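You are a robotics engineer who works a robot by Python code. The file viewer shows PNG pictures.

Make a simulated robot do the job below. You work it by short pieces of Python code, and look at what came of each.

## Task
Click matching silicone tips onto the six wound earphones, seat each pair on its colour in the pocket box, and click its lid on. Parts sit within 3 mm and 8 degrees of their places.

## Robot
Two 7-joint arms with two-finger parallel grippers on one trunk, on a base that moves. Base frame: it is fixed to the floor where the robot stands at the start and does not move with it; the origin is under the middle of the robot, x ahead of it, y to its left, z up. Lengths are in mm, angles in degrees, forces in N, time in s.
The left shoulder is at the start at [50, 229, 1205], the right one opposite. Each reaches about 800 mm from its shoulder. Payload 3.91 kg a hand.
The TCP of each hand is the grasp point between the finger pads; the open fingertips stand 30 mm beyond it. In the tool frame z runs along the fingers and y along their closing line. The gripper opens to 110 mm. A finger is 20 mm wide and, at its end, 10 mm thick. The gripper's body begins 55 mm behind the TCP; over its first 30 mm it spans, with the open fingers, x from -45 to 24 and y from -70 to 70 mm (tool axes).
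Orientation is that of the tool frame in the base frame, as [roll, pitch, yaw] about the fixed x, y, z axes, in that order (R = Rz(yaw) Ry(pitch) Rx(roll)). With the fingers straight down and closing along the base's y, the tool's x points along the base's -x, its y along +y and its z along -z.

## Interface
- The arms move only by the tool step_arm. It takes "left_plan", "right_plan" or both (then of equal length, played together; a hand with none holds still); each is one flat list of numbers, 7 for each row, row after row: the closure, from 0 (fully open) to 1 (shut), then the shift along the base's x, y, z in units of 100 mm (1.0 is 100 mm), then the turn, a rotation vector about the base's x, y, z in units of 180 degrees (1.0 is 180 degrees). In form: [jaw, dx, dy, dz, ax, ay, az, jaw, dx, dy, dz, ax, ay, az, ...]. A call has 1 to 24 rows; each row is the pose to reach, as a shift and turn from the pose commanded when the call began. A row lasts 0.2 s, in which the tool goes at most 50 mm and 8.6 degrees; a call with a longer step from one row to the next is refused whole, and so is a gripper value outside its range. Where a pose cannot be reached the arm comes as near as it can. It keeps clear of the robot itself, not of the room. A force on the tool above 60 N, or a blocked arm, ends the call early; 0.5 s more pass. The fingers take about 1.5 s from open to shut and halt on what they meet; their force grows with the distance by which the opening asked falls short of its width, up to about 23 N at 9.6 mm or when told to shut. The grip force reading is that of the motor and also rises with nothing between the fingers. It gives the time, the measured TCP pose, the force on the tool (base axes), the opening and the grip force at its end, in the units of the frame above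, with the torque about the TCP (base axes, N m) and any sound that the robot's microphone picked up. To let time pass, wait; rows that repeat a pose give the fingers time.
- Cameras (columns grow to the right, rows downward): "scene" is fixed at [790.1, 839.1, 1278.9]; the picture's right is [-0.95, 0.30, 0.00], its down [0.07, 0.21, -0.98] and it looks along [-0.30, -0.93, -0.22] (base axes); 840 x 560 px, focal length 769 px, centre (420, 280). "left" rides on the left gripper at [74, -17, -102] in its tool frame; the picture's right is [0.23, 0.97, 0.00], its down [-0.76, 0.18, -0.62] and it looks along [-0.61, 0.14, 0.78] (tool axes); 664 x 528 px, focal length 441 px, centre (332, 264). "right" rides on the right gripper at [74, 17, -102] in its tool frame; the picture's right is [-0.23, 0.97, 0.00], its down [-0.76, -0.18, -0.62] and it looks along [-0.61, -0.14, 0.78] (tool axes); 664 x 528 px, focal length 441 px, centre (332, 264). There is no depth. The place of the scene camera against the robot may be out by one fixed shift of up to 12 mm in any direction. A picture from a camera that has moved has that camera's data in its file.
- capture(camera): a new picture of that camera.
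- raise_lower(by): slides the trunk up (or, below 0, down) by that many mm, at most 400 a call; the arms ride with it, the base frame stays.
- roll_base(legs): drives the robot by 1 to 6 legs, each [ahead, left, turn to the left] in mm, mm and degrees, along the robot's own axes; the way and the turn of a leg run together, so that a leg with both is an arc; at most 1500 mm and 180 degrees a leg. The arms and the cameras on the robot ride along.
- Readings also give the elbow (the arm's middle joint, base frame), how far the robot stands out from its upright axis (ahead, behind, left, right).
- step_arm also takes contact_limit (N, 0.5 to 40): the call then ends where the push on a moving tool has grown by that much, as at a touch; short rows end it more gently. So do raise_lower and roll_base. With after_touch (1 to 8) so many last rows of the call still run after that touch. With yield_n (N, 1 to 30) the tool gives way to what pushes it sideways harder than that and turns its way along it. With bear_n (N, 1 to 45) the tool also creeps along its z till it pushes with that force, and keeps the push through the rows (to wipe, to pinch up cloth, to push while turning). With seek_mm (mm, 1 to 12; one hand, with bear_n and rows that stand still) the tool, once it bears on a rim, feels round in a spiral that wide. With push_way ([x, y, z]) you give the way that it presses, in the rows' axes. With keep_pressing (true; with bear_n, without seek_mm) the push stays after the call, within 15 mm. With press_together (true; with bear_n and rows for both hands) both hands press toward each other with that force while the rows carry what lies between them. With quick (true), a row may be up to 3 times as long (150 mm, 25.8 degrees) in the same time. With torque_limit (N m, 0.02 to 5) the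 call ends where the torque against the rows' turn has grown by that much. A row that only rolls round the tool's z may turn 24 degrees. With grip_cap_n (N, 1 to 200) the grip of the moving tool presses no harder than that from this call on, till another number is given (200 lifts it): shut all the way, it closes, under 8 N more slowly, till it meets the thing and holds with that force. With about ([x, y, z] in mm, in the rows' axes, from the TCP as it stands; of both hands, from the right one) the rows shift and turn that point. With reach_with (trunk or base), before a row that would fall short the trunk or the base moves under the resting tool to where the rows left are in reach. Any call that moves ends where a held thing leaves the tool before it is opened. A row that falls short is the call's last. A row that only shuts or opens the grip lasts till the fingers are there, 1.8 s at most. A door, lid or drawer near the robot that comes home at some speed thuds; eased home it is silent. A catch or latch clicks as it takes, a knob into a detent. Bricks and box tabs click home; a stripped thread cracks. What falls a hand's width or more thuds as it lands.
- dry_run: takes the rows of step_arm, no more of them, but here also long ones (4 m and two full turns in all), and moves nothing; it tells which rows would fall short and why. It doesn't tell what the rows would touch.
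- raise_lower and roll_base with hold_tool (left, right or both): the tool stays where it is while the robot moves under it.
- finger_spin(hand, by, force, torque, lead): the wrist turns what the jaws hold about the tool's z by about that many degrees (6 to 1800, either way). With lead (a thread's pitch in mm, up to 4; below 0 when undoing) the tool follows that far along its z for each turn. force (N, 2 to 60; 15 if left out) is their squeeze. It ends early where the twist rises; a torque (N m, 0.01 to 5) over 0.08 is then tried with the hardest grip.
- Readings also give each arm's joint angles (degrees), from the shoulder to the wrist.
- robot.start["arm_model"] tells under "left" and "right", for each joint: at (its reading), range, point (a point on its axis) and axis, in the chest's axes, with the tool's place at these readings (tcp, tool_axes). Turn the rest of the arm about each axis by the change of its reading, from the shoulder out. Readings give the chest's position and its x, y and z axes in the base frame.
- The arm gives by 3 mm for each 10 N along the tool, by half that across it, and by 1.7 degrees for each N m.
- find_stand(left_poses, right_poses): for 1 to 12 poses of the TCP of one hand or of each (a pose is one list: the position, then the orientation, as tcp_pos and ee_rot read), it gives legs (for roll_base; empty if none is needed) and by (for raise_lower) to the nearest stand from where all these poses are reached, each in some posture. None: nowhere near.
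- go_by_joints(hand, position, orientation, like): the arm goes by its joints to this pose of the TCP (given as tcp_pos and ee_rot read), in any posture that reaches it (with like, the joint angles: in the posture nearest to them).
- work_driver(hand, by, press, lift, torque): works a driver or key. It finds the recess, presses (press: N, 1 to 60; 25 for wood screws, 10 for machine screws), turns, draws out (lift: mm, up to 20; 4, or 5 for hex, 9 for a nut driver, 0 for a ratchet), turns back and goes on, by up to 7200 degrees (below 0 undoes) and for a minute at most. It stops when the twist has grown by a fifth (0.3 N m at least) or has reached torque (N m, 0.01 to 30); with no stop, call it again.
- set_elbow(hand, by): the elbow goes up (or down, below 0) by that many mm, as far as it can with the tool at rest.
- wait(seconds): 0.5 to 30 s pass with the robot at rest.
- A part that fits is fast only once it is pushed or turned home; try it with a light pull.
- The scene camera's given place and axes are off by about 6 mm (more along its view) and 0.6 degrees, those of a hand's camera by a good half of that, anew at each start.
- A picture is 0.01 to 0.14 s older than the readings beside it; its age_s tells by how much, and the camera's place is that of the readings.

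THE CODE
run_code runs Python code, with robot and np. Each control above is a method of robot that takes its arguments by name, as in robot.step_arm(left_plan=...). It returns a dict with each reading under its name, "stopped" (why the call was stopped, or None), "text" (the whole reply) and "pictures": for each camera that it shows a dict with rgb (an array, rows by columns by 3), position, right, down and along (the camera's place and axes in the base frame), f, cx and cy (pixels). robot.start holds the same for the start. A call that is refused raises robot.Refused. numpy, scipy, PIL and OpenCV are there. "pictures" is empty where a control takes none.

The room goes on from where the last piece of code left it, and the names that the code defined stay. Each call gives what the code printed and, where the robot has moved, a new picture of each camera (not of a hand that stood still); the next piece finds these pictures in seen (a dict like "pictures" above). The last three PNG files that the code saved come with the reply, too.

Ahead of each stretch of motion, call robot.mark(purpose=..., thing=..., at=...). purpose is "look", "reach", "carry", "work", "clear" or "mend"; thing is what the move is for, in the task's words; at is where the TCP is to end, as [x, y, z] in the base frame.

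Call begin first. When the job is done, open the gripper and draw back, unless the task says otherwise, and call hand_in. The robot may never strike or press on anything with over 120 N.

Request:
begin()

```text
The code runs in /workdir/runs/start0.
t: 0.0
left_tcp_pos: [336.8, 245.0, 1189.0]
left_ee_rot: [-179.9, 0.0, -179.9]
left_force: [-0.6, 0.0, 0.3]
left_torque: [0.03, 0.01, 0.0]
left_gripper_width: 110.1
left_grasp_force: 0.2
left_joint angles: [-15.1, 131.7, 36.3, 120.9, -48.0, 81.8, -133.1]
left_elbow: [122.3, 453.7, 1409.0]
right_tcp_pos: [409.0, -79.0, 1217.2]
right_ee_rot: [-180.0, 0.0, -179.9]
right_force: [0.0, 0.8, 0.6]
right_torque: [0.02, -0.01, 0.0]
right_gripper_width: 110.1
right_grasp_force: 0.1
right_joint angles: [106.9, 25.4, -74.0, 96.0, -71.2, 110.7, -103.8]
right_elbow: [323.5, -342.7, 1293.1]
trunk travel left (down, up): [-425.0, 78.0]
robot x, y, heading: [-2.8, -1.1, 0.0]
stands out: [454.0, 295.0, 526.0, 410.0]
chest position: [0.1, 0.9, 1205.5]
chest axes: [[1.0, 0.0, 0.0], [0.0, 1.0, 0.0], [0.0, 0.0, 1.0]]
at 0 s; pictures: scene, right, left
```

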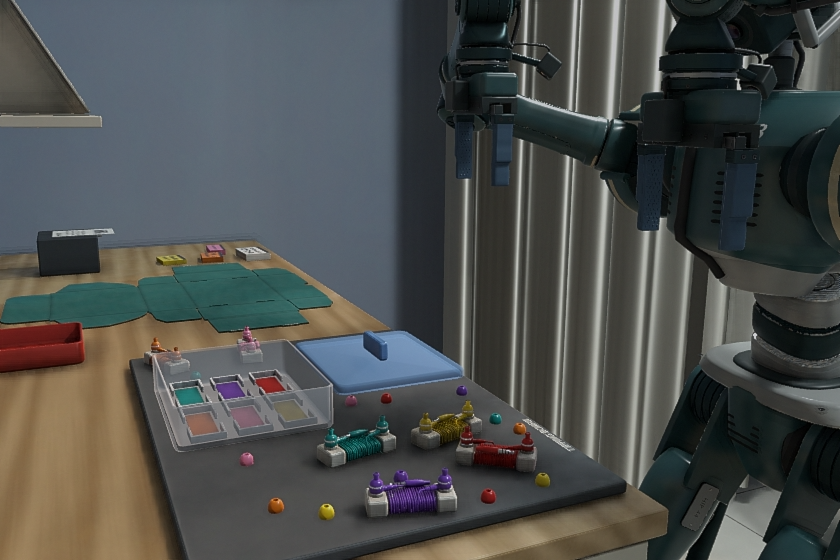

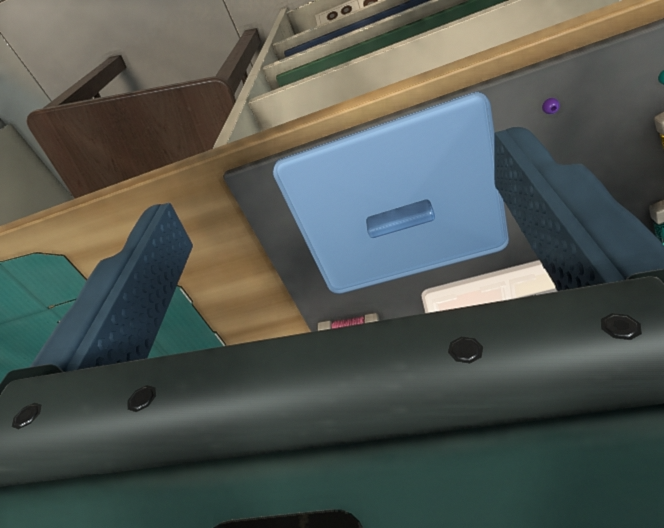

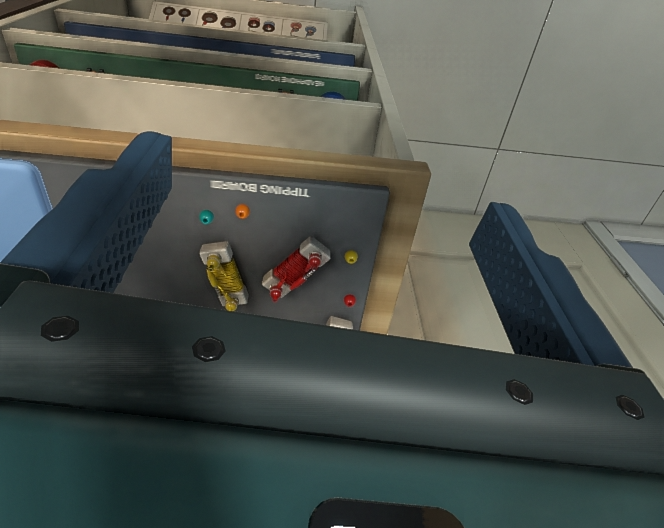

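```python
from PIL import Image
import cv2, os, json
print(robot.start.keys())
P=robot.start['pictures']
for k,v in P.items():
    print(k,{a:(np.round(b,4).tolist() if a!='rgb' else b.shape) for a,b in v.items()})
def crop(pic,x0,y0,x1,y1,s,name):
    im=Image.fromarray(pic['rgb']).crop((x0,y0,x1,y1)).resize((int((x1-x0)*s),int((y1-y0)*s)),Image.BICUBIC); im.save(name)
crop(P['scene'],120,310,400,480,5,'a.png')
crop(P['scene'],300,370,600,540,5,'b.png')
crop(P['left'],160,160,420,340,5,'c.png')
print(robot.start['arm_model'])
print(os.getcwd())
```

```text
dict_keys(['stopped', 'text', 't', 'left_tcp_pos', 'left_ee_rot', 'left_force', 'left_torque', 'left_gripper_width', 'left_grasp_force', 'left_joint angles', 'left_elbow', 'right_tcp_pos', 'right_ee_rot', 'right_force', 'right_torque', 'right_gripper_width', 'right_grasp_force', 'right_joint angles', 'right_elbow', 'trunk travel left (down, up)', 'robot x, y, heading', 'stands out', 'chest position', 'chest axes', 'pictures', 'arm_model'])
scene {'position': [790.1, 839.1, 1278.9], 'right': [-0.9524, 0.3047, 0.0], 'down': [0.0673, 0.2104, -0.9753], 'along': [-0.2972, -0.9289, -0.221], 'f': 769.3, 'cx': 420.0, 'cy': 280.0, 'age_s': 0.031, 'rgb': (560, 840, 3)}
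right {'position': [334.5, -62.1, 1316.3], 'right': [0.2273, 0.9739, 0.0008], 'down': [0.7618, -0.1783, 0.6227], 'along': [0.6066, -0.1409, -0.7824], 'f': 441.4, 'cx': 332.0, 'cy': 264.0, 'age_s': 0.03, 'rgb': (528, 664, 3)}
left {'position': [263.8, 224.5, 1290.8], 'right': [-0.2276, 0.9738, -0.0006], 'down': [0.761, 0.1783, 0.6237], 'along': [0.6074, 0.1415, -0.7817], 'f': 441.4, 'cx': 332.0, 'cy': 264.0, 'age_s': 0.031, 'rgb': (528, 664, 3)}
{'left': {'at': [-15.08, 131.66, 36.35, 120.86, -47.99, 81.8, -133.14], 'range': [[-66.0, 170.0], [-23.0, 147.0], [-147.0, 147.0], [2.0, 144.0], [-164.0, 164.0], [-115.0, 115.0], [-172.0, 172.0]], 'point': [[50.0, 164.6, 0.0], [50.0, 229.0, 0.0], [66.1, 298.5, 59.7], [121.5, 452.7, 203.3], [198.7, 392.2, 203.0], [336.9, 245.1, 174.0], [337.0, 245.1, 119.0]], 'axis': [[0.0, -1.0, 0.0], [0.9656, 0.0, -0.2601], [-0.1729, -0.747, -0.6419], [0.4158, 0.5354, -0.7351], [-0.6778, 0.7214, 0.1421], [0.7289, 0.6847, 0.0005], [-0.0007, 0.0001, 1.0]], 'slides': [False, False, False, False, False, False, False], 'tcp': [337.1, 245.1, -16.0], 'tool_axes': [[-1.0, -0.0011, -0.0007], [-0.0011, 1.0, -0.0001], [0.0007, -0.0001, -1.0]]}, 'right': {'at': [106.9, 25.43, -74.0, 96.0, -71.2, 110.71, -103.76], 'range': [[-66.0, 170.0], [-23.0, 147.0], [-147.0, 147.0], [2.0, 144.0], [-164.0, 164.0], [-115.0, 115.0], [-172.0, 172.0]], 'point': [[50.0, -164.6, 0.0], [50.0, -229.0, 0.0], [130.4, -268.9, 24.4], [324.2, -344.8, 89.1], [363.4, -264.3, 129.1], [408.8, -79.0, 201.3], [408.8, -79.0, 146.3]], 'axis': [[0.0, -1.0, 0.0], [0.2908, 0.0, -0.9568], [0.8641, -0.4294, 0.2626], [-0.3927, -0.2489, 0.8853], [0.2228, 0.9083, 0.3542], [-0.9712, 0.2381, 0.0001], [0.0, 0.0006, -1.0]], 'slides': [False, False, False, False, False, False, False], 'tcp': [408.8, -78.9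, 11.3], 'tool_axes': [[-1.0, 0.0003, 0.0], [0.0003, 1.0, 0.0006], [0.0, 0.0006, -1.0]]}}
/workdir/runs/start0
at 0 s; pictures: a.png, b.png, c.png
```

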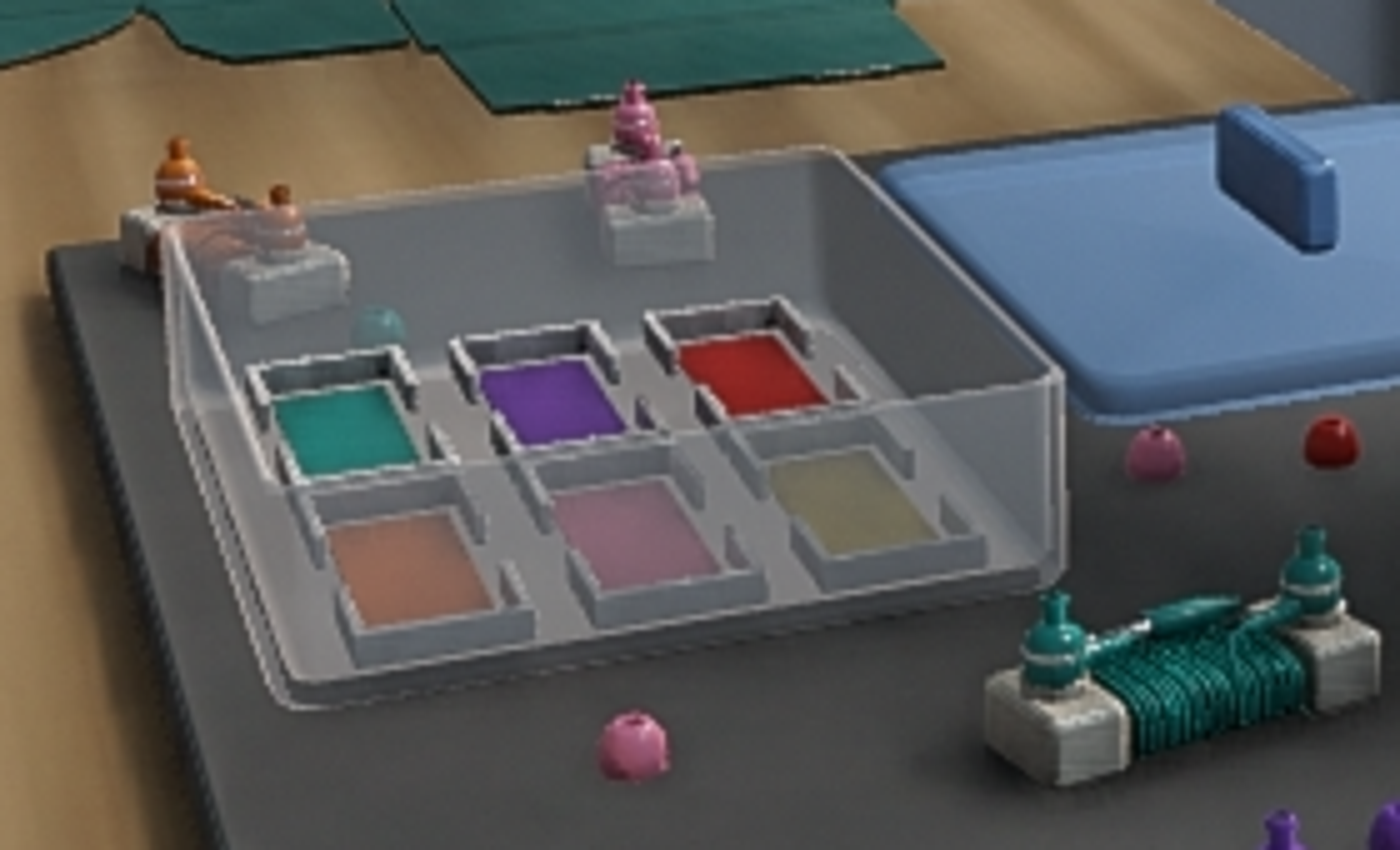

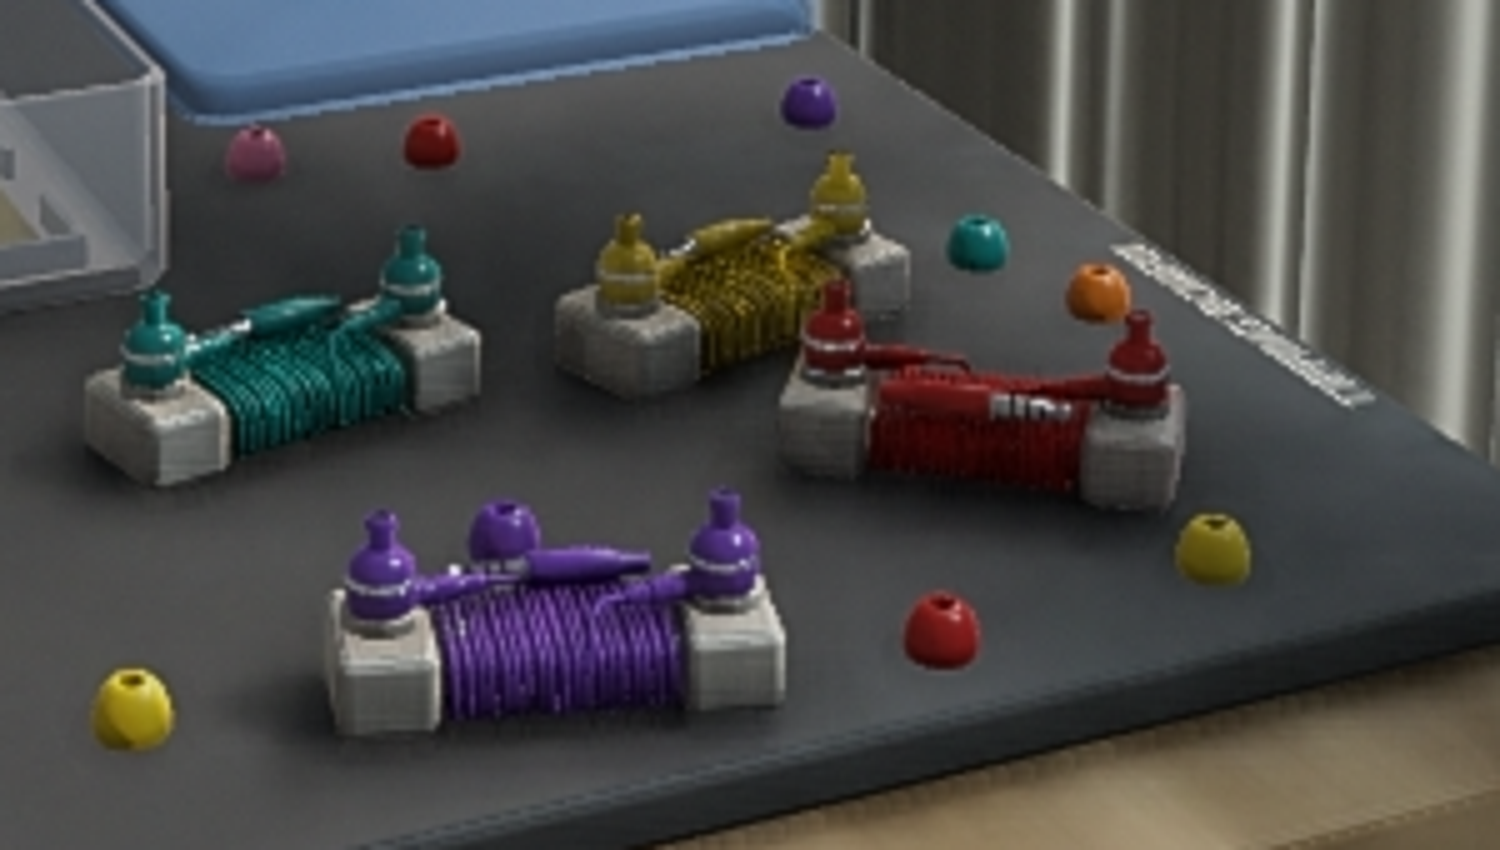

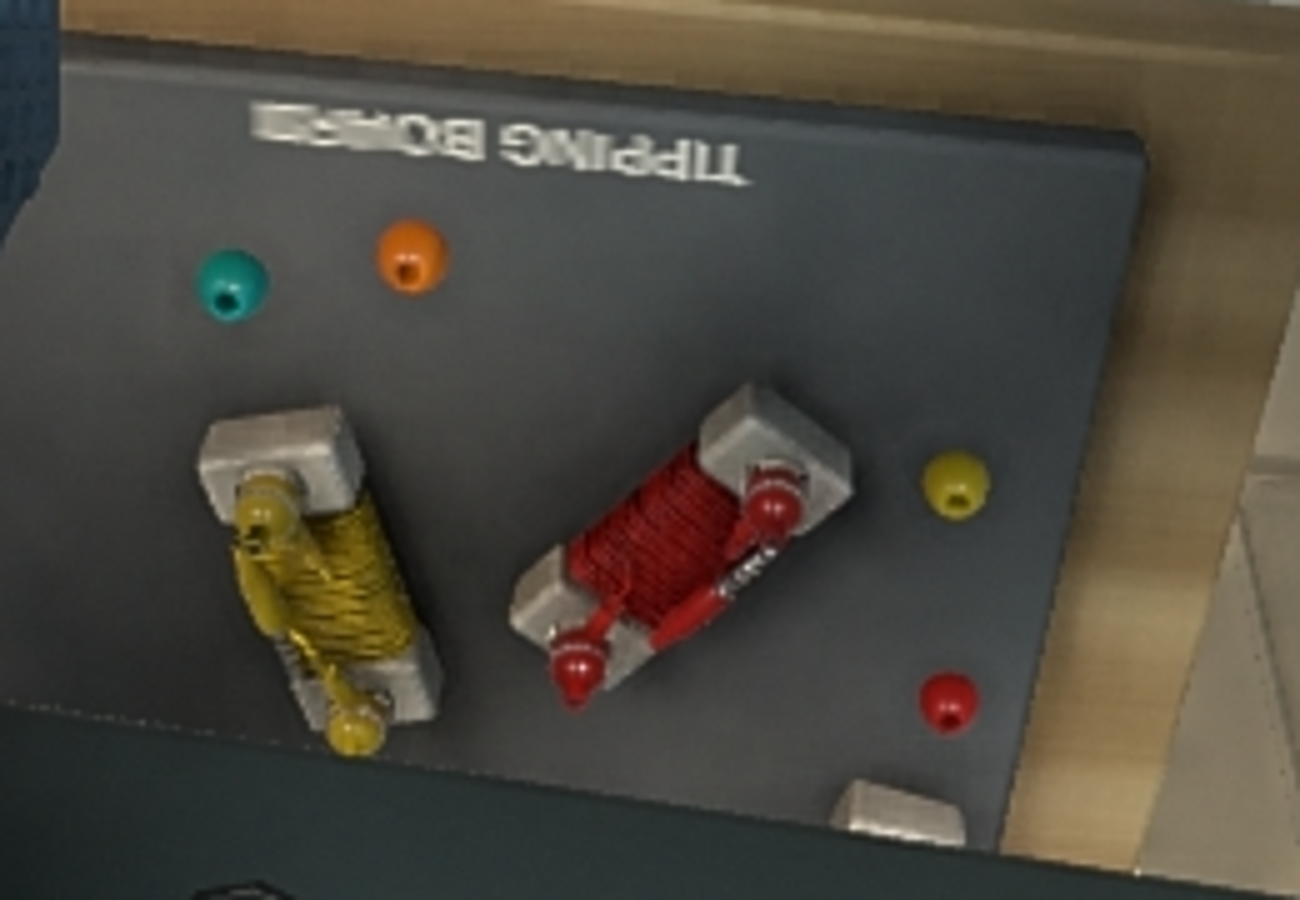

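```python
from scipy.spatial.transform import Rotation as Rot
def ray(p,u,v):
    d=np.array(p['along'])+np.array(p['right'])*(u-p['cx'])/p['f']+np.array(p['down'])*(v-p['cy'])/p['f']
    return np.array(p['position'],float),d/np.linalg.norm(d)
def onz(p,u,v,z):
    o,d=ray(p,u,v); return o+d*(z-o[2])/d[2]
def proj(p,X):
    d=np.array(X,float)-np.array(p['position']); a=d@np.array(p['along'])
    return np.array([p['cx']+p['f']*(d@np.array(p['right']))/a,p['cy']+p['f']*(d@np.array(p['down']))/a]).T
def tri(obs):
    A=np.zeros((3,3));b=np.zeros(3)
    for p,u,v in obs:
        o,d=ray(p,u,v);M=np.eye(3)-np.outer(d,d);A+=M;b+=M@o
    X=np.linalg.solve(A,b)
    return X,[np.round(proj(p,X)-[u,v],1) for p,u,v in obs]
S=P['scene'];L=P['left'];Rr=P['right']
def sb(x,y): return (S,300+x/5,370+y/5)
def sa(x,y): return (S,120+x/5,310+y/5)
def lc(x,y): return (L,160+x/5,160+y/5)
for n,o in dict(teal=[sb(978,243),lc(232,286)],orange=[sb(1098,293),lc(412,257)],yel=[sb(1213,550),lc(957,485)],red=[sb(942,632),lc(948,702)],pur=[sb(808,102),(Rr,550.5,105.5)],
   rn1=[sb(1139,315),lc(772,540)],rn2=[sb(836,284),lc(576,703)],yn1=[sb(839,157),lc(255,540)]).items():
    print(n,tri(o))
```

```text
teal (array([491.80390468, 164.30223968, 966.61201798]), [array([1.4, 1.2]), array([-1.4,  1.4])])
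orange (array([478.81818856, 194.11688616, 966.49409546]), [array([1.5, 1.1]), array([-1.4,  1.4])])
yel (array([505.40887736, 297.91700262, 966.50767142]), [array([1.9, 1.2]), array([-1.5,  1.3])])
red (array([560.17769972, 310.19249199, 966.16095201]), [array([2.3, 1.7]), array([-1.6,  1.6])])
pur (array([493.51079759,  77.79105588, 965.9020988 ]), [array([3.3, 0.9]), array([-2.,  5.])])
rn1 (array([503.77188941, 263.36544489, 994.54002969]), [array([1.8, 1.3]), array([-1.5,  1.5])])
rn2 (array([550.47585379, 235.89590504, 994.70735549]), [array([2. , 1.8]), array([-1.7,  1.9])])
yn1 (array([526.36152832, 175.46993117, 993.04902669]), [array([1.9, 1.8]), array([-2. ,  2.1])])
at 0 s; pictures: none, as the robot has not moved
```

```python
np.set_printoptions(precision=1,suppress=True,linewidth=150)
tips0=dict(pink1=sb(256,153),red1=sb(432,142),pur1=sb(808,102),teal1=sb(978,243),or1=sb(1098,293),yel1=sb(1213,550),red2=sb(942,632),pur2=sb(504,535),yel2=sb(133,710),or2=(S,276.3,505.5),pink2=sa(634,747),teal2=sa(380,330))
for k,(p,u,v) in tips0.items(): print(k,onz(p,u,v,966))
noz0=dict(tealA=sb(155,295),tealB=sb(411,230),yelA=sb(627,218),yelB=sb(839,157),redA=sb(836,284),redB=sb(1139,315),purA=sb(381,514),purB=sb(724,493),orA=sa(178,141),orB=sa(281,189),pinkA=sa(634,85))
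for k,(p,u,v) in noz0.items(): print(k,onz(p,u,v,994))
for k,(p,u,v) in dict(teal=sa(345,430),pur=sa(555,402),red=sa(752,375),org=sa(408,568),pink=sa(635,535),yel=sa(853,502)).items(): print('pocket',k,onz(p,u,v,964))
for k,(p,u,v) in dict(a=sa(285,708),b=sa(1062,585),c=sa(175,410)).items(): print('boxbot',k,onz(p,u,v,961))
for z in (995,1000,1005):
  for k,(p,u,v) in dict(a=sa(275,485),b=sa(1062,375),c=sa(165,222),d=sa(835,148)).items(): print('boxtop',z,k,onz(p,u,v,z))
for u,v in [(274,160),(487,90),(510,247),(332,295)]: print('lid',onz(Rr,u,v,968))
crop(Rr,250,70,570,350,4,'a.png')
crop(S,280,310,480,410,7,'b.png')
crop(L,130,0,370,70,6,'c.png')
```

```text
pink1 [621.5  66.5 966. ]
red1 [583.3  72.  966. ]
pur1 [496.2  74.3 966. ]
teal1 [491.4 160.  966. ]
or1 [478.6 190.4 966. ]
yel1 [505.6 294.7 966. ]
red2 [560.8 306.8 966. ]
pur2 [619.8 252.4 966. ]
yel2 [692.1 290.9 966. ]
or2 [728.6 268.6 966. ]
pink2 [743.3 177.3 966. ]
teal2 [779.6 -66.  966. ]
tealA [669.2 197.3 994. ]
tealB [617.4 182.5 994. ]
yelA [576.9 189.4 994. ]
yelB [527.4 172.8 994. ]
redA [550.2 230.2 994. ]
redB [503.6 259.4 994. ]
purA [651.7 292.2 994. ]
purB [597.3 301.9 994. ]
orA [ 824.1 -144.5  994. ]
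orB [799.9 -95.5 994. ]
pinkA [ 710.2 -160.7  994. ]
pocket teal [789.2  -6.8 964. ]
pocket pur [743.4 -10.2 964. ]
pocket red [698.7 -14.1 964. ]
pocket org [779.   76.5 964. ]
pocket pink [733.4  73.2 964. ]
pocket yel [687.7  69.2 964. ]
boxbot a [803.6 130.  961. ]
boxbot b [652.8 118.5 961. ]
boxbot c [825.7 -39.5 961. ]
boxtop 995 a [802.9 102.5 995. ]
boxtop 995 b [646.1  89.6 995. ]
boxtop 995 c [826.  -74.1 995. ]
boxtop 995 d [668.2 -85.  995. ]
boxtop 1000 a [ 802.7  115.4 1000. ]
boxtop 1000 b [ 648.7  102.8 1000. ]
boxtop 1000 c [ 825.4  -58.  1000. ]
boxtop 1000 d [ 670.4  -68.7 1000. ]
boxtop 1005 a [ 802.4  128.4 1005. ]
boxtop 1005 b [ 651.2  116.  1005. ]
boxtop 1005 c [ 824.7  -42.  1005. ]
boxtop 1005 d [ 672.5  -52.4 1005. ]
lid [ 483.4 -147.1  968. ]
lid [465.4  29.9 968. ]
lid [623.5  49.7 968. ]
lid [ 645.8 -134.4  968. ]
at 0 s; pictures: a.png, b.png, c.png
```

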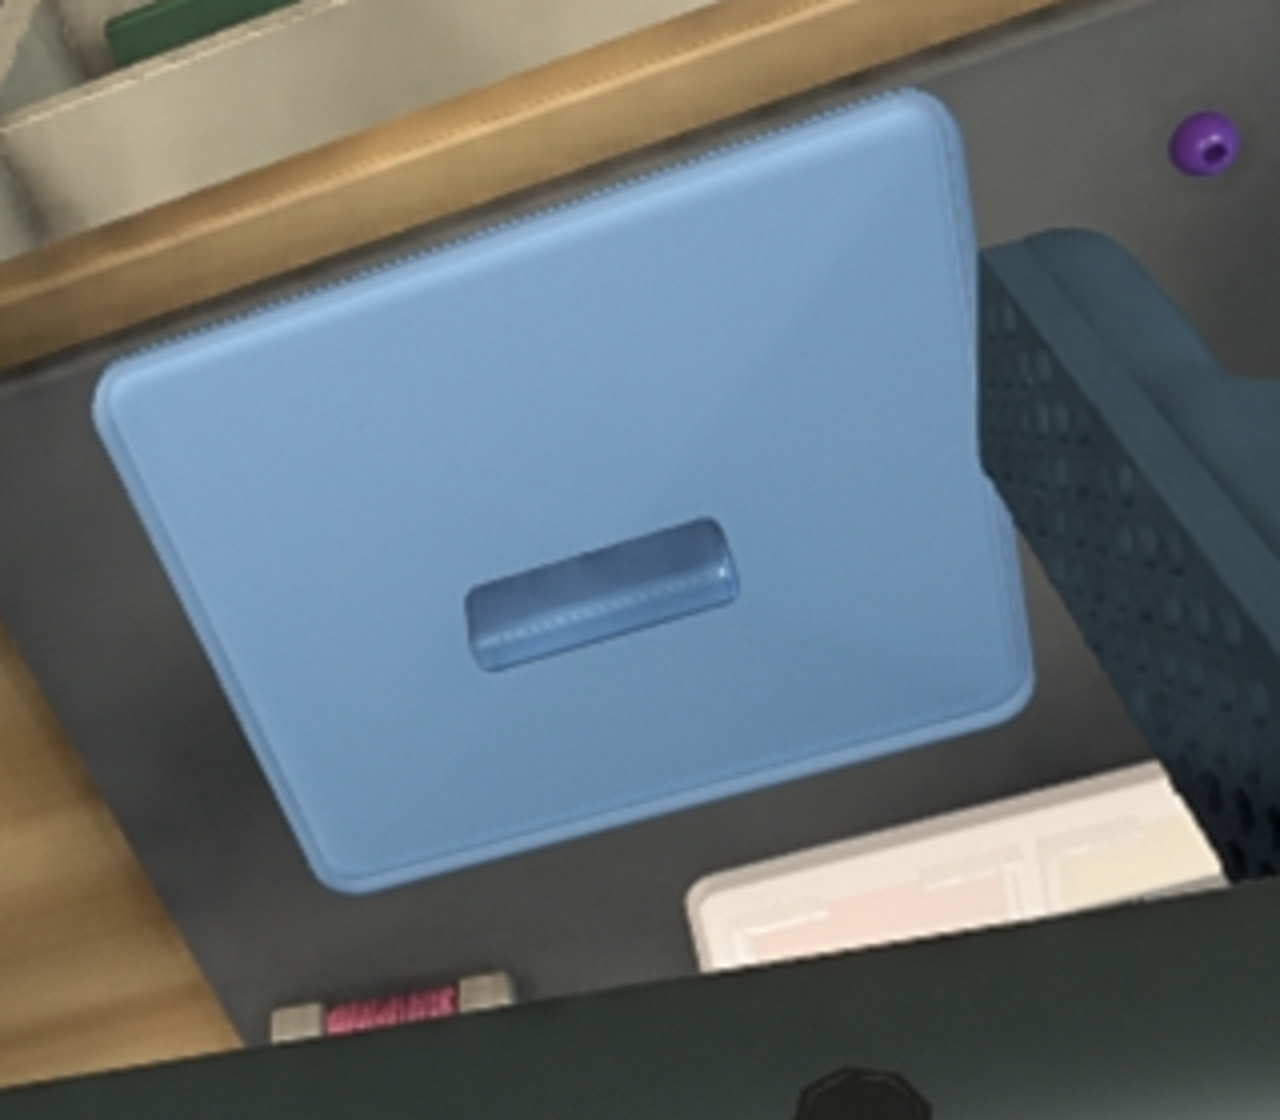

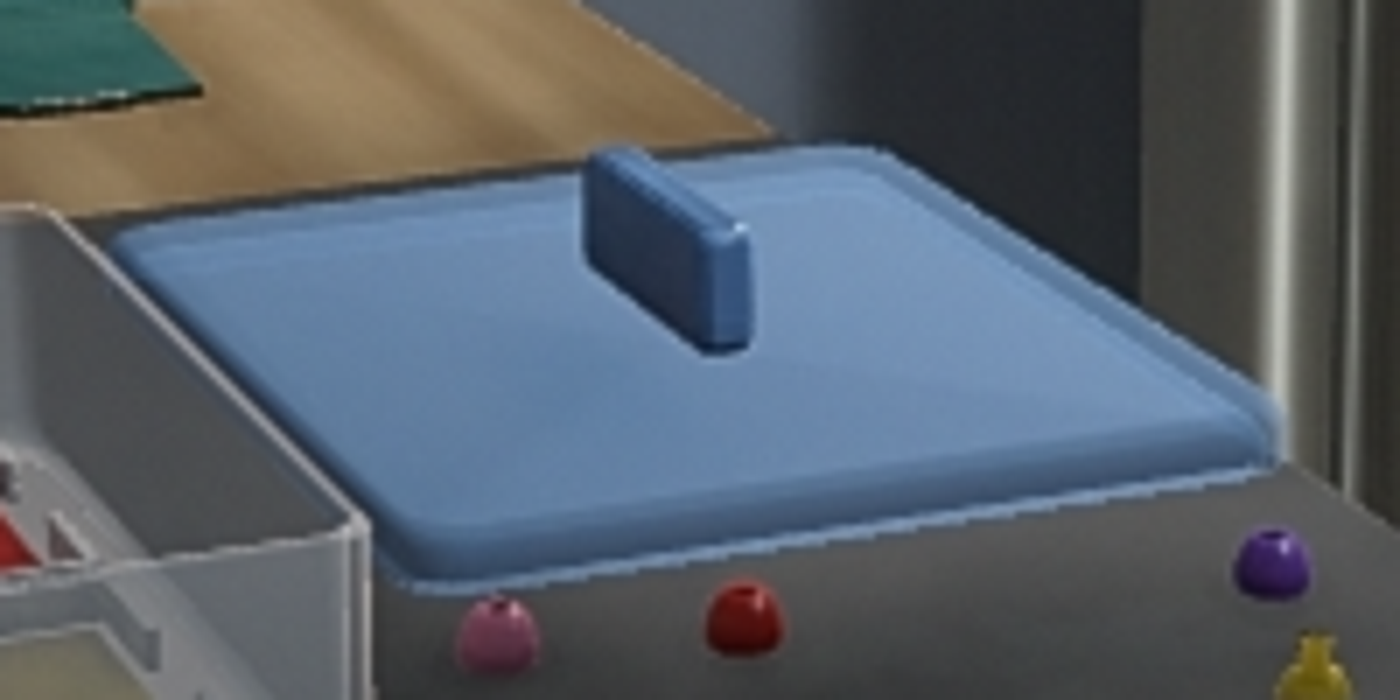

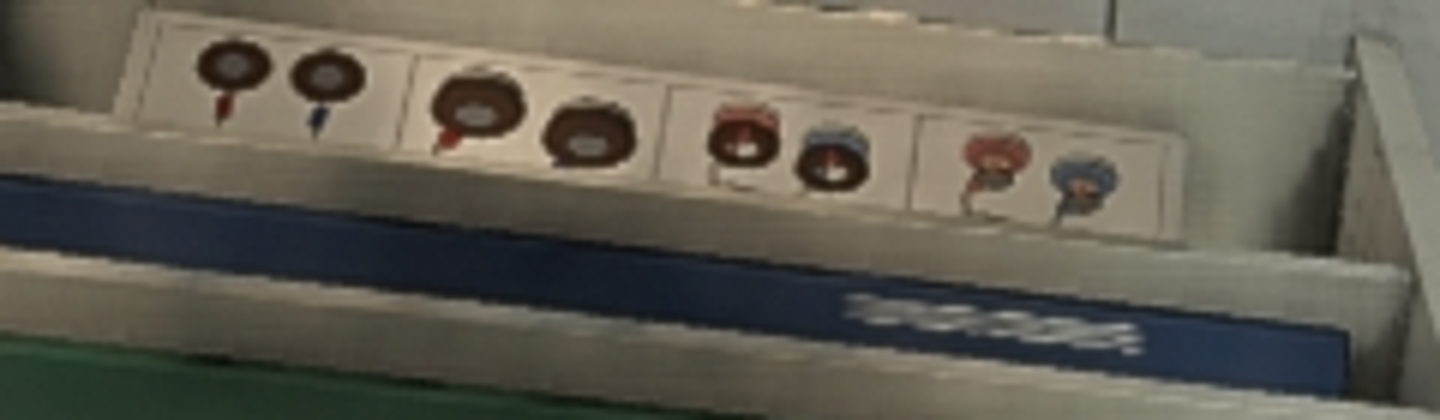

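```python
for u,v in [(428,163),(200,137),(0,122),(385,335)]: print('table L',onz(L,u,v,951))
for u,v in [(0,226),(215,150),(620,5)]: print('table R',onz(Rr,u,v,951))
for u,v in [(388,190),(360,325)]: print('board L',onz(L,u,v,961))
for u,v in [(224,174)]: print('board R',onz(Rr,u,v,961))
for u,v in [(130,362),(627,487)]: print('board S',onz(S,u,v,961))
Image.fromarray(L['rgb']).crop((0,0,664,300)).resize((1660,750),Image.BICUBIC).save('a.png')
Image.fromarray(Rr['rgb']).crop((0,0,664,300)).resize((1660,750),Image.BICUBIC).save('b.png')
crop(S,420,0,840,560,2.2,'c.png')
D=[180,0,180]
print(robot.find_stand(left_poses=[[480,190,992]+D,[505,295,992]+D,[743,177,992]+D,[729,269,992]+D,[790,76,1000]+D],right_poses=[[824,-144,1020]+D,[780,-66,992]+D,[555,-50,1000]+D]))
```

```text
table L [404.8 339.4 951. ]
table L [425.2 153.4 951. ]
table L [448.5   0.1 951. ]
table L [614.1 367.7 951. ]
table R [ 496.1 -436.8  951. ]
table R [ 469.9 -198.8  951. ]
table R [432.5 128.7 951. ]
board L [431.6 312.  961. ]
board L [594.8 332.6 961. ]
board R [ 489.1 -196.   961. ]
board S [ 857.6 -160.1  961. ]
board S [438.1 319.4 961. ]
{'stopped': None, 'text': 'legs: None\nby: None', 'legs': None, 'by': None, 'pictures': {}}
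at 0 s; pictures: scene, a.png, b.png, c.png
```

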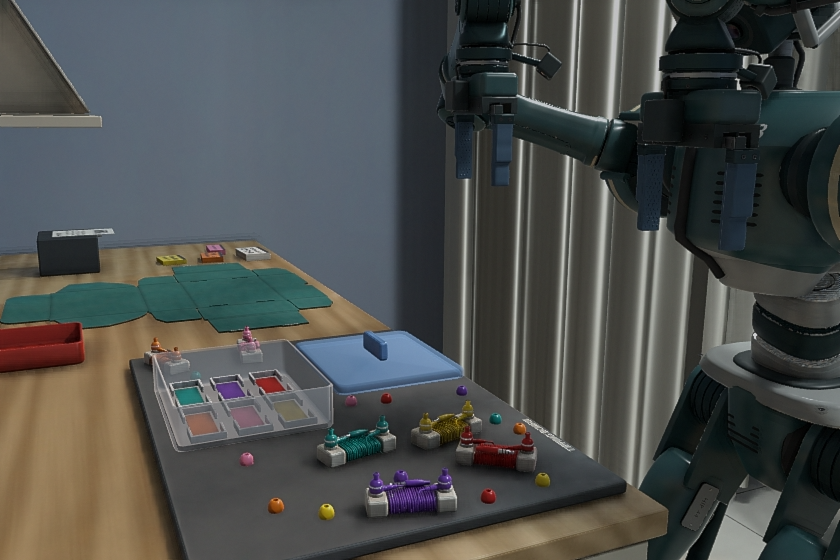

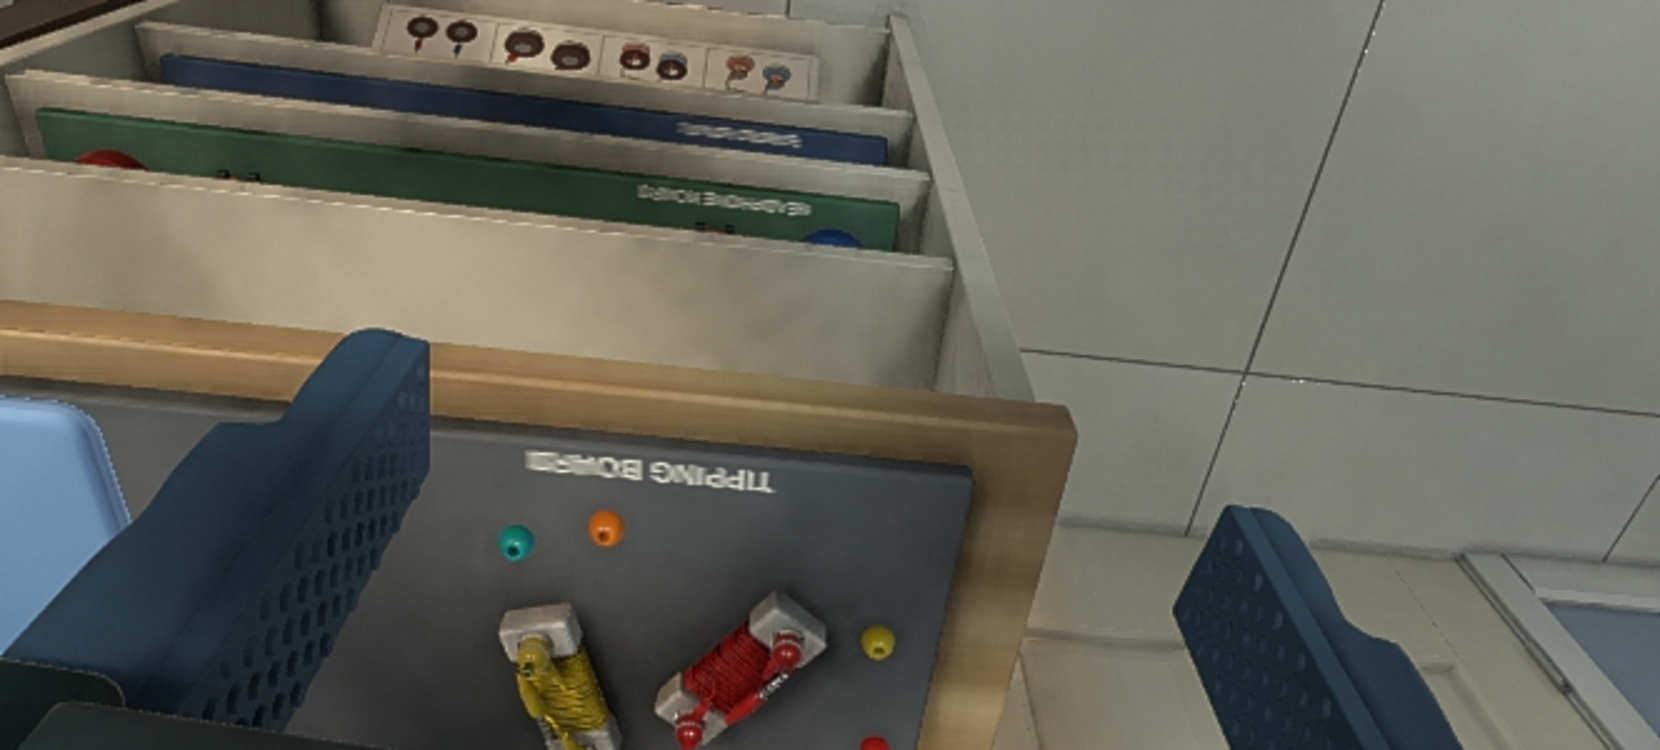

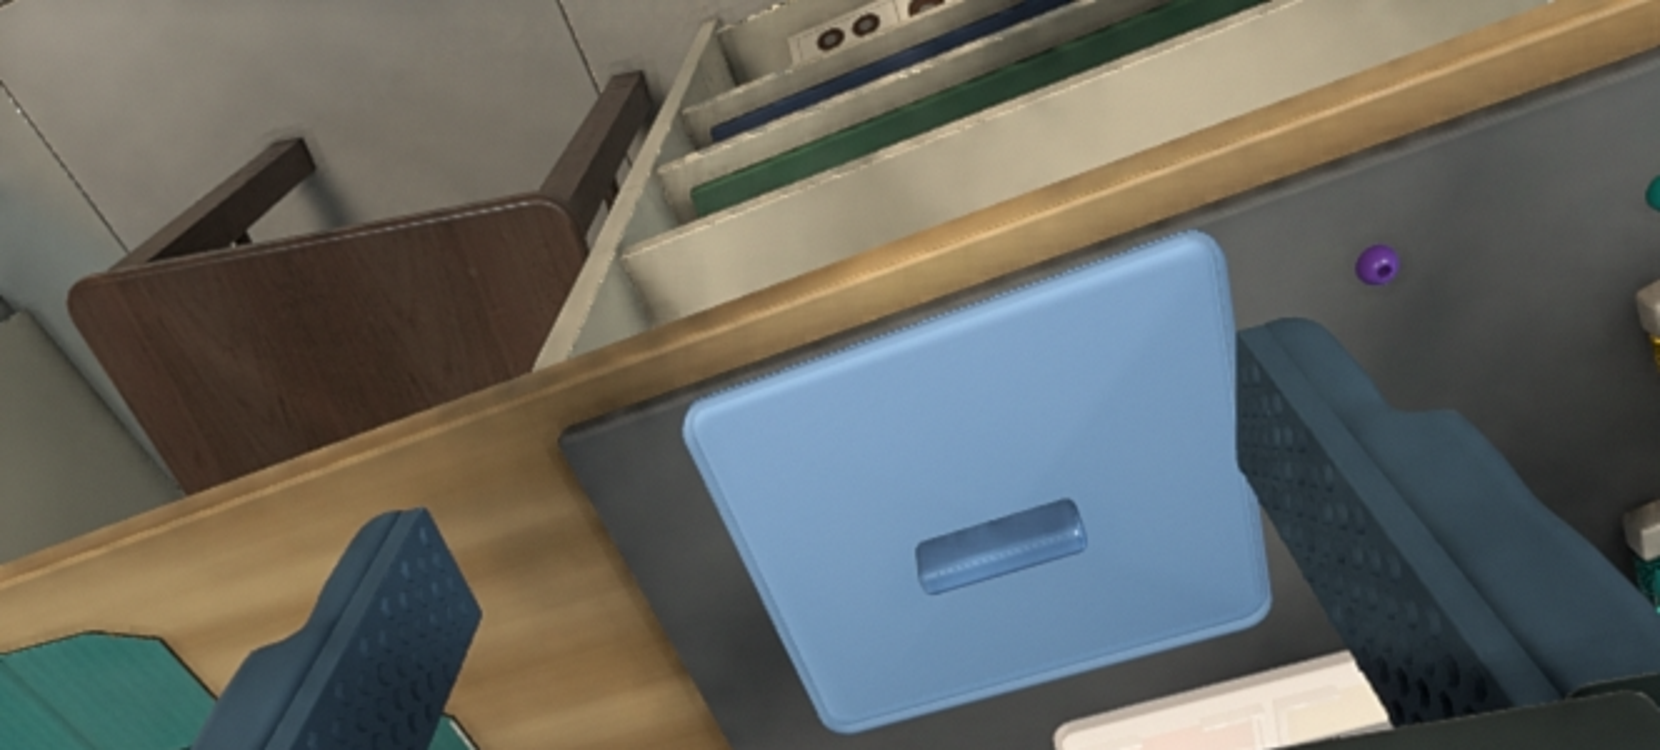

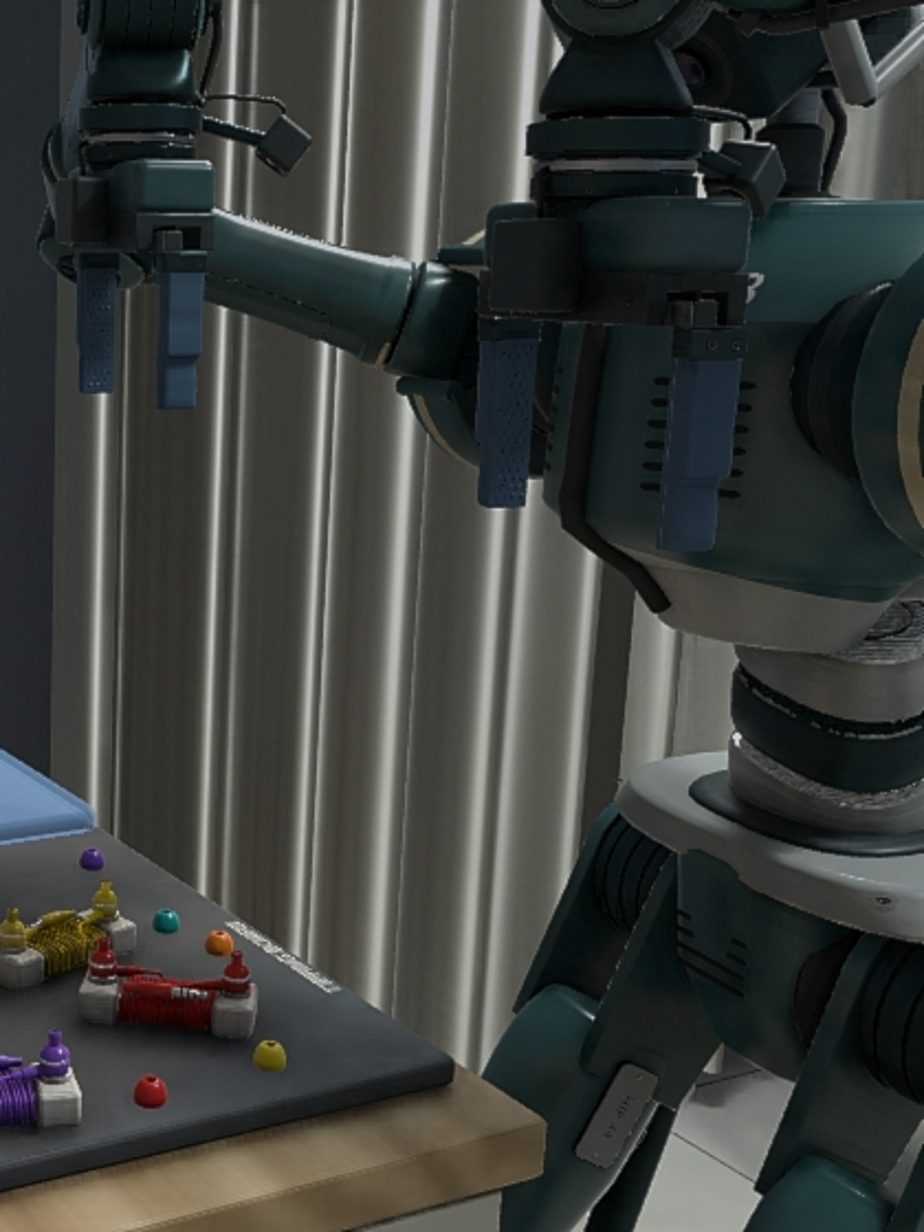

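```python
print('shelf foot',onz(L,356,6,0),onz(Rr,286,9,0),'stool',onz(Rr,250,29,0),onz(Rr,120,56,0))
def ony(p,u,v,y):
    o,d=ray(p,u,v); return o+d*(y-o[1])/d[1]
for y in (-150,-100,-50): print('knee',ony(S,635,500,y),ony(S,700,365,y+100),ony(S,668,200,y+100))
AM=robot.start['arm_model']
def fk(h,q):
    m=AM[h];R=np.eye(3);t=np.zeros(3);pts=[];axs=[]
    for i in range(7):
        a=np.array(m['axis'][i]);a/=np.linalg.norm(a);p=np.array(m['point'][i])
        pts.append(R@p+t);axs.append(R@a)
        Ri=Rot.from_rotvec(a*np.radians(q[i]-m['at'][i])).as_matrix()
        t=R@(p-Ri@p)+t;R=R@Ri
    return R@np.array(m['tcp'])+t,R@np.array(m['tool_axes']).T,np.array(pts),np.array(axs)
for h in AM:
    m=AM[h];p=np.array(m['point']);print(h,np.linalg.norm(p[3]-p[1]),np.linalg.norm(p[5]-p[3]),np.linalg.norm(p[5]-m['tcp']))
    q=list(m['at'])
    for e in (2,10,20,30,40):
        q[3]=e; pp=fk(h,q)[2]; print(e,np.linalg.norm(pp[5]-pp[1]))
for nm,lp,rp in [('a',[[743,177,992]+D],None),('b',None,[[824,-144,1020]+D]),('c',[[824,-144,1020]+D],None),('d',[[480,190,992]+D,[505,295,992]+D,[743,177,992]+D,[729,269,992]+D],None),('e',[[480,190,992]+D,[790,76,1000]+D],None)]:
    kw={}
    if lp: kw['left_poses']=lp
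    if rp: kw['right_poses']=rp
    print(nm,robot.find_stand(**kw)['text'])
```

```text
shelf foot [433.  326.1   0. ] [ 499.1 -222.7    0. ] stool [ 522.1 -330.2    0. ] [ 503.8 -703.8    0. ]
knee [ 103.3 -150.   647.9] [ 78.1 -50.  911.1] [ 152.7  -50.  1154.2]
knee [ 138.  -100.   679.8] [118.2   0.  931.8] [ 188.5    0.  1161.2]
knee [172.7 -50.  711.7] [158.2  50.  952.5] [ 224.4   50.  1168.2]
left 310.62007340157527 300.5884395647976 190.00010526312875
2 610.5004198519617
10 611.0650829237571
20 607.586628298804
30 599.4853507206144
40 586.8229586051264
right 310.6993562915765 300.6586769078851 190.00002631578766
2 610.658967464797
10 611.2103882555538
20 607.714394970111
30 599.5946084838488
40 586.9128782775417
a legs: [[150.0, 0.0, 0.0], [0.0, 0.0, -15.0]]
by: 0.0
b legs: [[150.0, 0.0, 0.0], [0.0, 0.0, 60.0]]
by: 0.0
c legs: [[150.0, -75.0, 0.0], [0.0, 0.0, -60.0]]
by: 0.0
d legs: [[150.0, -75.0, 0.0], [0.0, 0.0, -15.0]]
by: 0.0
e legs: [[150.0, -150.0, 0.0], [0.0, 0.0, -30.0]]
by: 0.0
at 0 s; pictures: scene
```

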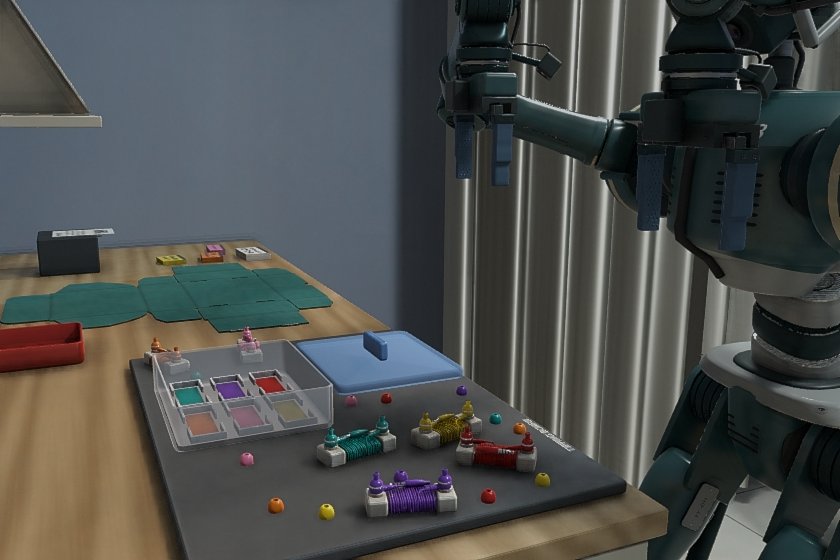

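```python
st=robot.start
for tgt in ([560,229,992],[600,229,992],[630,229,992],[650,229,992],[550,-50,992],[300,229,992],[300,50,992]):
    d=(np.array(tgt)-st['left_tcp_pos'])/100
    r=robot.dry_run(left_plan=[0,*d,0,0,0]); print(tgt,r['text'],'\n')
for x in (560,600,630,660,700,760,820,860,900):
    print(x,robot.find_stand(left_poses=[[x,229,992]+D])['text'].replace('\n',' '), robot.find_stand(left_poses=[[x,229,992]+D],right_poses=[[x,-229,992]+D])['text'].replace('\n',' '))
```

```text
[560, 229, 992] left hand would fall short: row 1 (row 1: joint 1, 2 at its end (1 is at the shoulder); short by 30.0 mm and 0.0 degrees; another posture of the arm reaches the last pose; with reach_with the robot looks for a place from which the rows are in reach) 

[600, 229, 992] left hand would fall short: row 1 (row 1: joint 1, 2 at its end (1 is at the shoulder); short by 67.0 mm and 0.0 degrees; another posture of the arm reaches the last pose; with reach_with the robot looks for a place from which the rows are in reach) 

[630, 229, 992] left hand would fall short: row 1 (row 1: joint 1, 2 at its end (1 is at the shoulder); short by 96.0 mm and 0.0 degrees; another posture of the arm reaches the last pose; with reach_with the robot looks for a place from which the rows are in reach) 

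[650, 229, 992] left hand would fall short: row 1 (row 1: joint 1, 2 at its end (1 is at the shoulder); short by 115.0 mm and 0.0 degrees; another posture of the arm reaches the last pose; with reach_with the robot looks for a place from which the rows are in reach) 

[550, -50, 992] left hand would fall short: row 1 (row 1: joint 1, 2 at its end (1 is at the shoulder); short by 230.0 mm and 0.0 degrees; another posture of the arm reaches the last pose; with reach_with the robot looks for a place from which the rows are in reach) 

[300, 229, 992] every row is in reach 

[300, 50, 992] left hand would fall short: row 1 (row 1: joint 1, 2 at its end (1 is at the shoulder); short by 64.0 mm and 0.0 degrees; another posture of the arm reaches the last pose; with reach_with the robot looks for a place from which the rows are in reach) 

560 legs: [[75.0, 0.0, 0.0]] by: 0.0 legs: [[75.0, 0.0, 0.0]] by: 0.0
600 legs: [[75.0, 0.0, 0.0]] by: 0.0 legs: [[75.0, 0.0, 0.0]] by: 0.0
630 legs: [[150.0, 0.0, 0.0]] by: 0.0 legs: [[150.0, 0.0, 0.0]] by: 0.0
660 legs: [[150.0, 0.0, 0.0]] by: 0.0 legs: [[150.0, 0.0, 0.0]] by: 0.0
700 legs: [[150.0, 0.0, 0.0], [0.0, 0.0, -15.0]] by: 0.0 legs: [[150.0, 0.0, 0.0]] by: 0.0
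760 legs: [[150.0, 0.0, 0.0], [0.0, 0.0, -30.0]] by: 0.0 legs: [[150.0, 0.0, 0.0]] by: 0.0
820 legs: [[150.0, 0.0, 0.0], [0.0, 0.0, -60.0]] by: 0.0 legs: None by: None
860 legs: [[150.0, 75.0, 0.0], [0.0, 0.0, -60.0]] by: 0.0 legs: None by: None
900 legs: [[150.0, 75.0, 0.0], [0.0, 0.0, -60.0]] by: 0.0 legs: None by: None
at 0 s; pictures: scene
```

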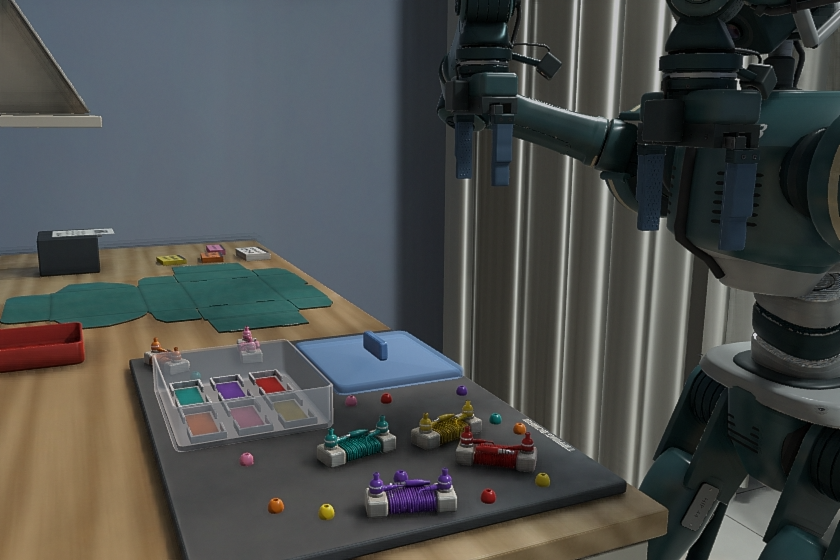

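```python
from scipy.optimize import least_squares
def Rdown(yaw): # yaw 0: tool x along -x (camera toward the robot), closing along y
    return Rot.from_euler('z',yaw,degrees=True).as_matrix()@np.diag([-1.,1,-1])
def Rz(a): return Rot.from_euler('z',a,degrees=True).as_matrix()
def ik(h,p,R,q0,n=60):
    rg=np.array(AM[h]['range']);q=np.array(q0,float);mid=rg.mean(1);hw=(rg[:,1]-rg[:,0])/2
    for it in range(n):
        t,Rc,pts,ax=fk(h,q)
        e=np.r_[(p-t)/300,Rot.from_matrix(R@Rc.T).as_rotvec()]
        J=np.vstack([np.cross(ax,t-pts).T/300,ax.T])
        Ji=J.T@np.linalg.inv(J@J.T+1e-4*np.eye(6))
        m=hw-np.abs(q-mid)
        g=-np.sign(q-mid)*np.exp(-m/15)*0.5
        dq=Ji@e+(np.eye(7)-Ji@J)@g*(it<n-5)
        s=np.abs(dq).max()
        if s>0.3:dq*=0.3/s
        q=np.clip(q+np.degrees(dq),rg[:,0],rg[:,1])
    t,Rc,pts,ax=fk(h,q)
    return q,np.linalg.norm(p-t),(hw-np.abs(q-mid)),pts
keys={'or1':[479,192,992],'pur1':[495,77,992],'yel1':[505,297,992],'or2':[729,271,992],'orA':[824,-140,1020],'teal2':[780,-62,992],'pinkA':[710,-157,1020],'lid':[555,-50,1005],'pockO':[779,79,1000],'or1hi':[479,192,1070],'orAhi':[824,-140,1080]}
qn={'right':[80,45,-70,80,-60,90,0],'left':[80,45,70,80,60,90,0]}
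for h in qn: print(h,fk(h,qn[h])[0],fk(h,qn[h])[1][:,2])
def evalstand(h,bx,by,hd,dz,verbose=False,yaw=None):
    out=[]
    for k,p in keys.items():
        pc=Rz(-hd)@(np.array(p)-[bx,by,1205.5+dz])
        q,e,m,pts=ik(h,pc,Rdown(0 if yaw is None else yaw-hd),qn[h],40)
        out.append((m[:6].min()-e))
        if verbose: print(k,pc,q,round(e,1),'elbow',pts[3])
    return np.array(out)
import time
t0=time.time()
for h,sg in (('right',1),('left',-1)):
  for hd in (25,35,45):
    for ys in (-30,30,90):
      H=6.9+sg*hd
      sh=Rz(H)@[50,-sg*229,0]; by=ys-sh[1]; bx=(150-by*0.12)/0.9928
      o=evalstand(h,bx,by,H,60)
      print(h,H,round(bx),round(by),o)
print(time.time()-t0)
```

```text
right [ 497.5 -174.8 -121.9] [-0.2  0.6 -0.8]
left [-10.8 690.8 -32.2] [-0.7 -0.1 -0.7]
right 31.9 134 138 [14.9  2.6 37.2 36.  32.1 36.4 38.1  8.4 35.3 12.4 24.5]
right 31.9 127 198 [ 7.3 -1.2 26.9 36.3 31.7 36.6 39.  12.1 35.2  4.4 24. ]
right 31.9 120 258 [ 1.9  0.2 18.4 36.3 31.  36.9 38.5 18.2 35.2 -6.4 23.9]
right 41.9 138 107 [ 11.2 -14.1  33.6  36.3  35.3  39.6  36.5   2.4  35.1   8.6  24.6]
right 41.9 131 167 [  2.9 -37.4  22.9  36.2  36.2  42.3  33.1   6.2  35.4  -0.4  25.3]
right 41.9 124 227 [-18.6 -39.6  14.   36.   36.1  43.4  31.4  12.6  36.6 -34.5  25.2]
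right 51.9 142 72 [  8.6 -38.5  31.   36.2  38.8  45.   23.2 -18.6  36.    5.8  28.5]
right 51.9 135 132 [ -1.4 -72.3  20.   36.   37.6  39.7  19.    1.6  39.1 -18.5  27.9]
right 51.9 128 192 [-43.7 -80.3  10.6  35.9  36.   35.7  16.8   6.2  42.9 -58.9  27.2]
left -18.1 179 -232 [ 14.9   2.6  37.2  39.2 -16.4   2.9 -57.4 -22.9  17.6  12.4 -13.3]
left -18.1 172 -172 [   7.3   -1.5   26.9   34.1  -29.9  -72.8  -59.  -115.2   11.1    4.4  -36.6]
left -18.1 165 -112 [   1.9  -30.8   18.4   25.    -4.3  -27.1  -61.6 -110.     5.6   -9.3  -14.6]
left -28.1 176 -208 [ 11.2 -17.6  33.6  40.    5.    9.4 -50.    0.2  24.4   8.6   5. ]
left -28.1 169 -148 [   2.9  -44.9   22.9   39.5    0.9    4.8  -53.1 -146.4   17.3   -0.5    1.2]
left -28.1 162 -88 [ -23.1  -45.6   13.9   32.8    0.5  -24.   -48.4 -115.6   11.7  -47.4    0.2]
left -38.1 173 -179 [  8.5 -45.1  31.   39.6  11.2  15.    3.9 -19.7  32.1   5.8  10.9]
left -38.1 166 -119 [ -1.7 -79.2  20.   39.2   7.7  10.5 -44.5 -15.1  24.2 -23.    7.7]
left -38.1 158 -59 [ -51.   -81.6   10.6   38.4    5.6    6.5  -36.2 -118.    17.7  -74.5    5.7]
6.790517568588257
at 0 s; pictures: none, as the robot has not moved
```

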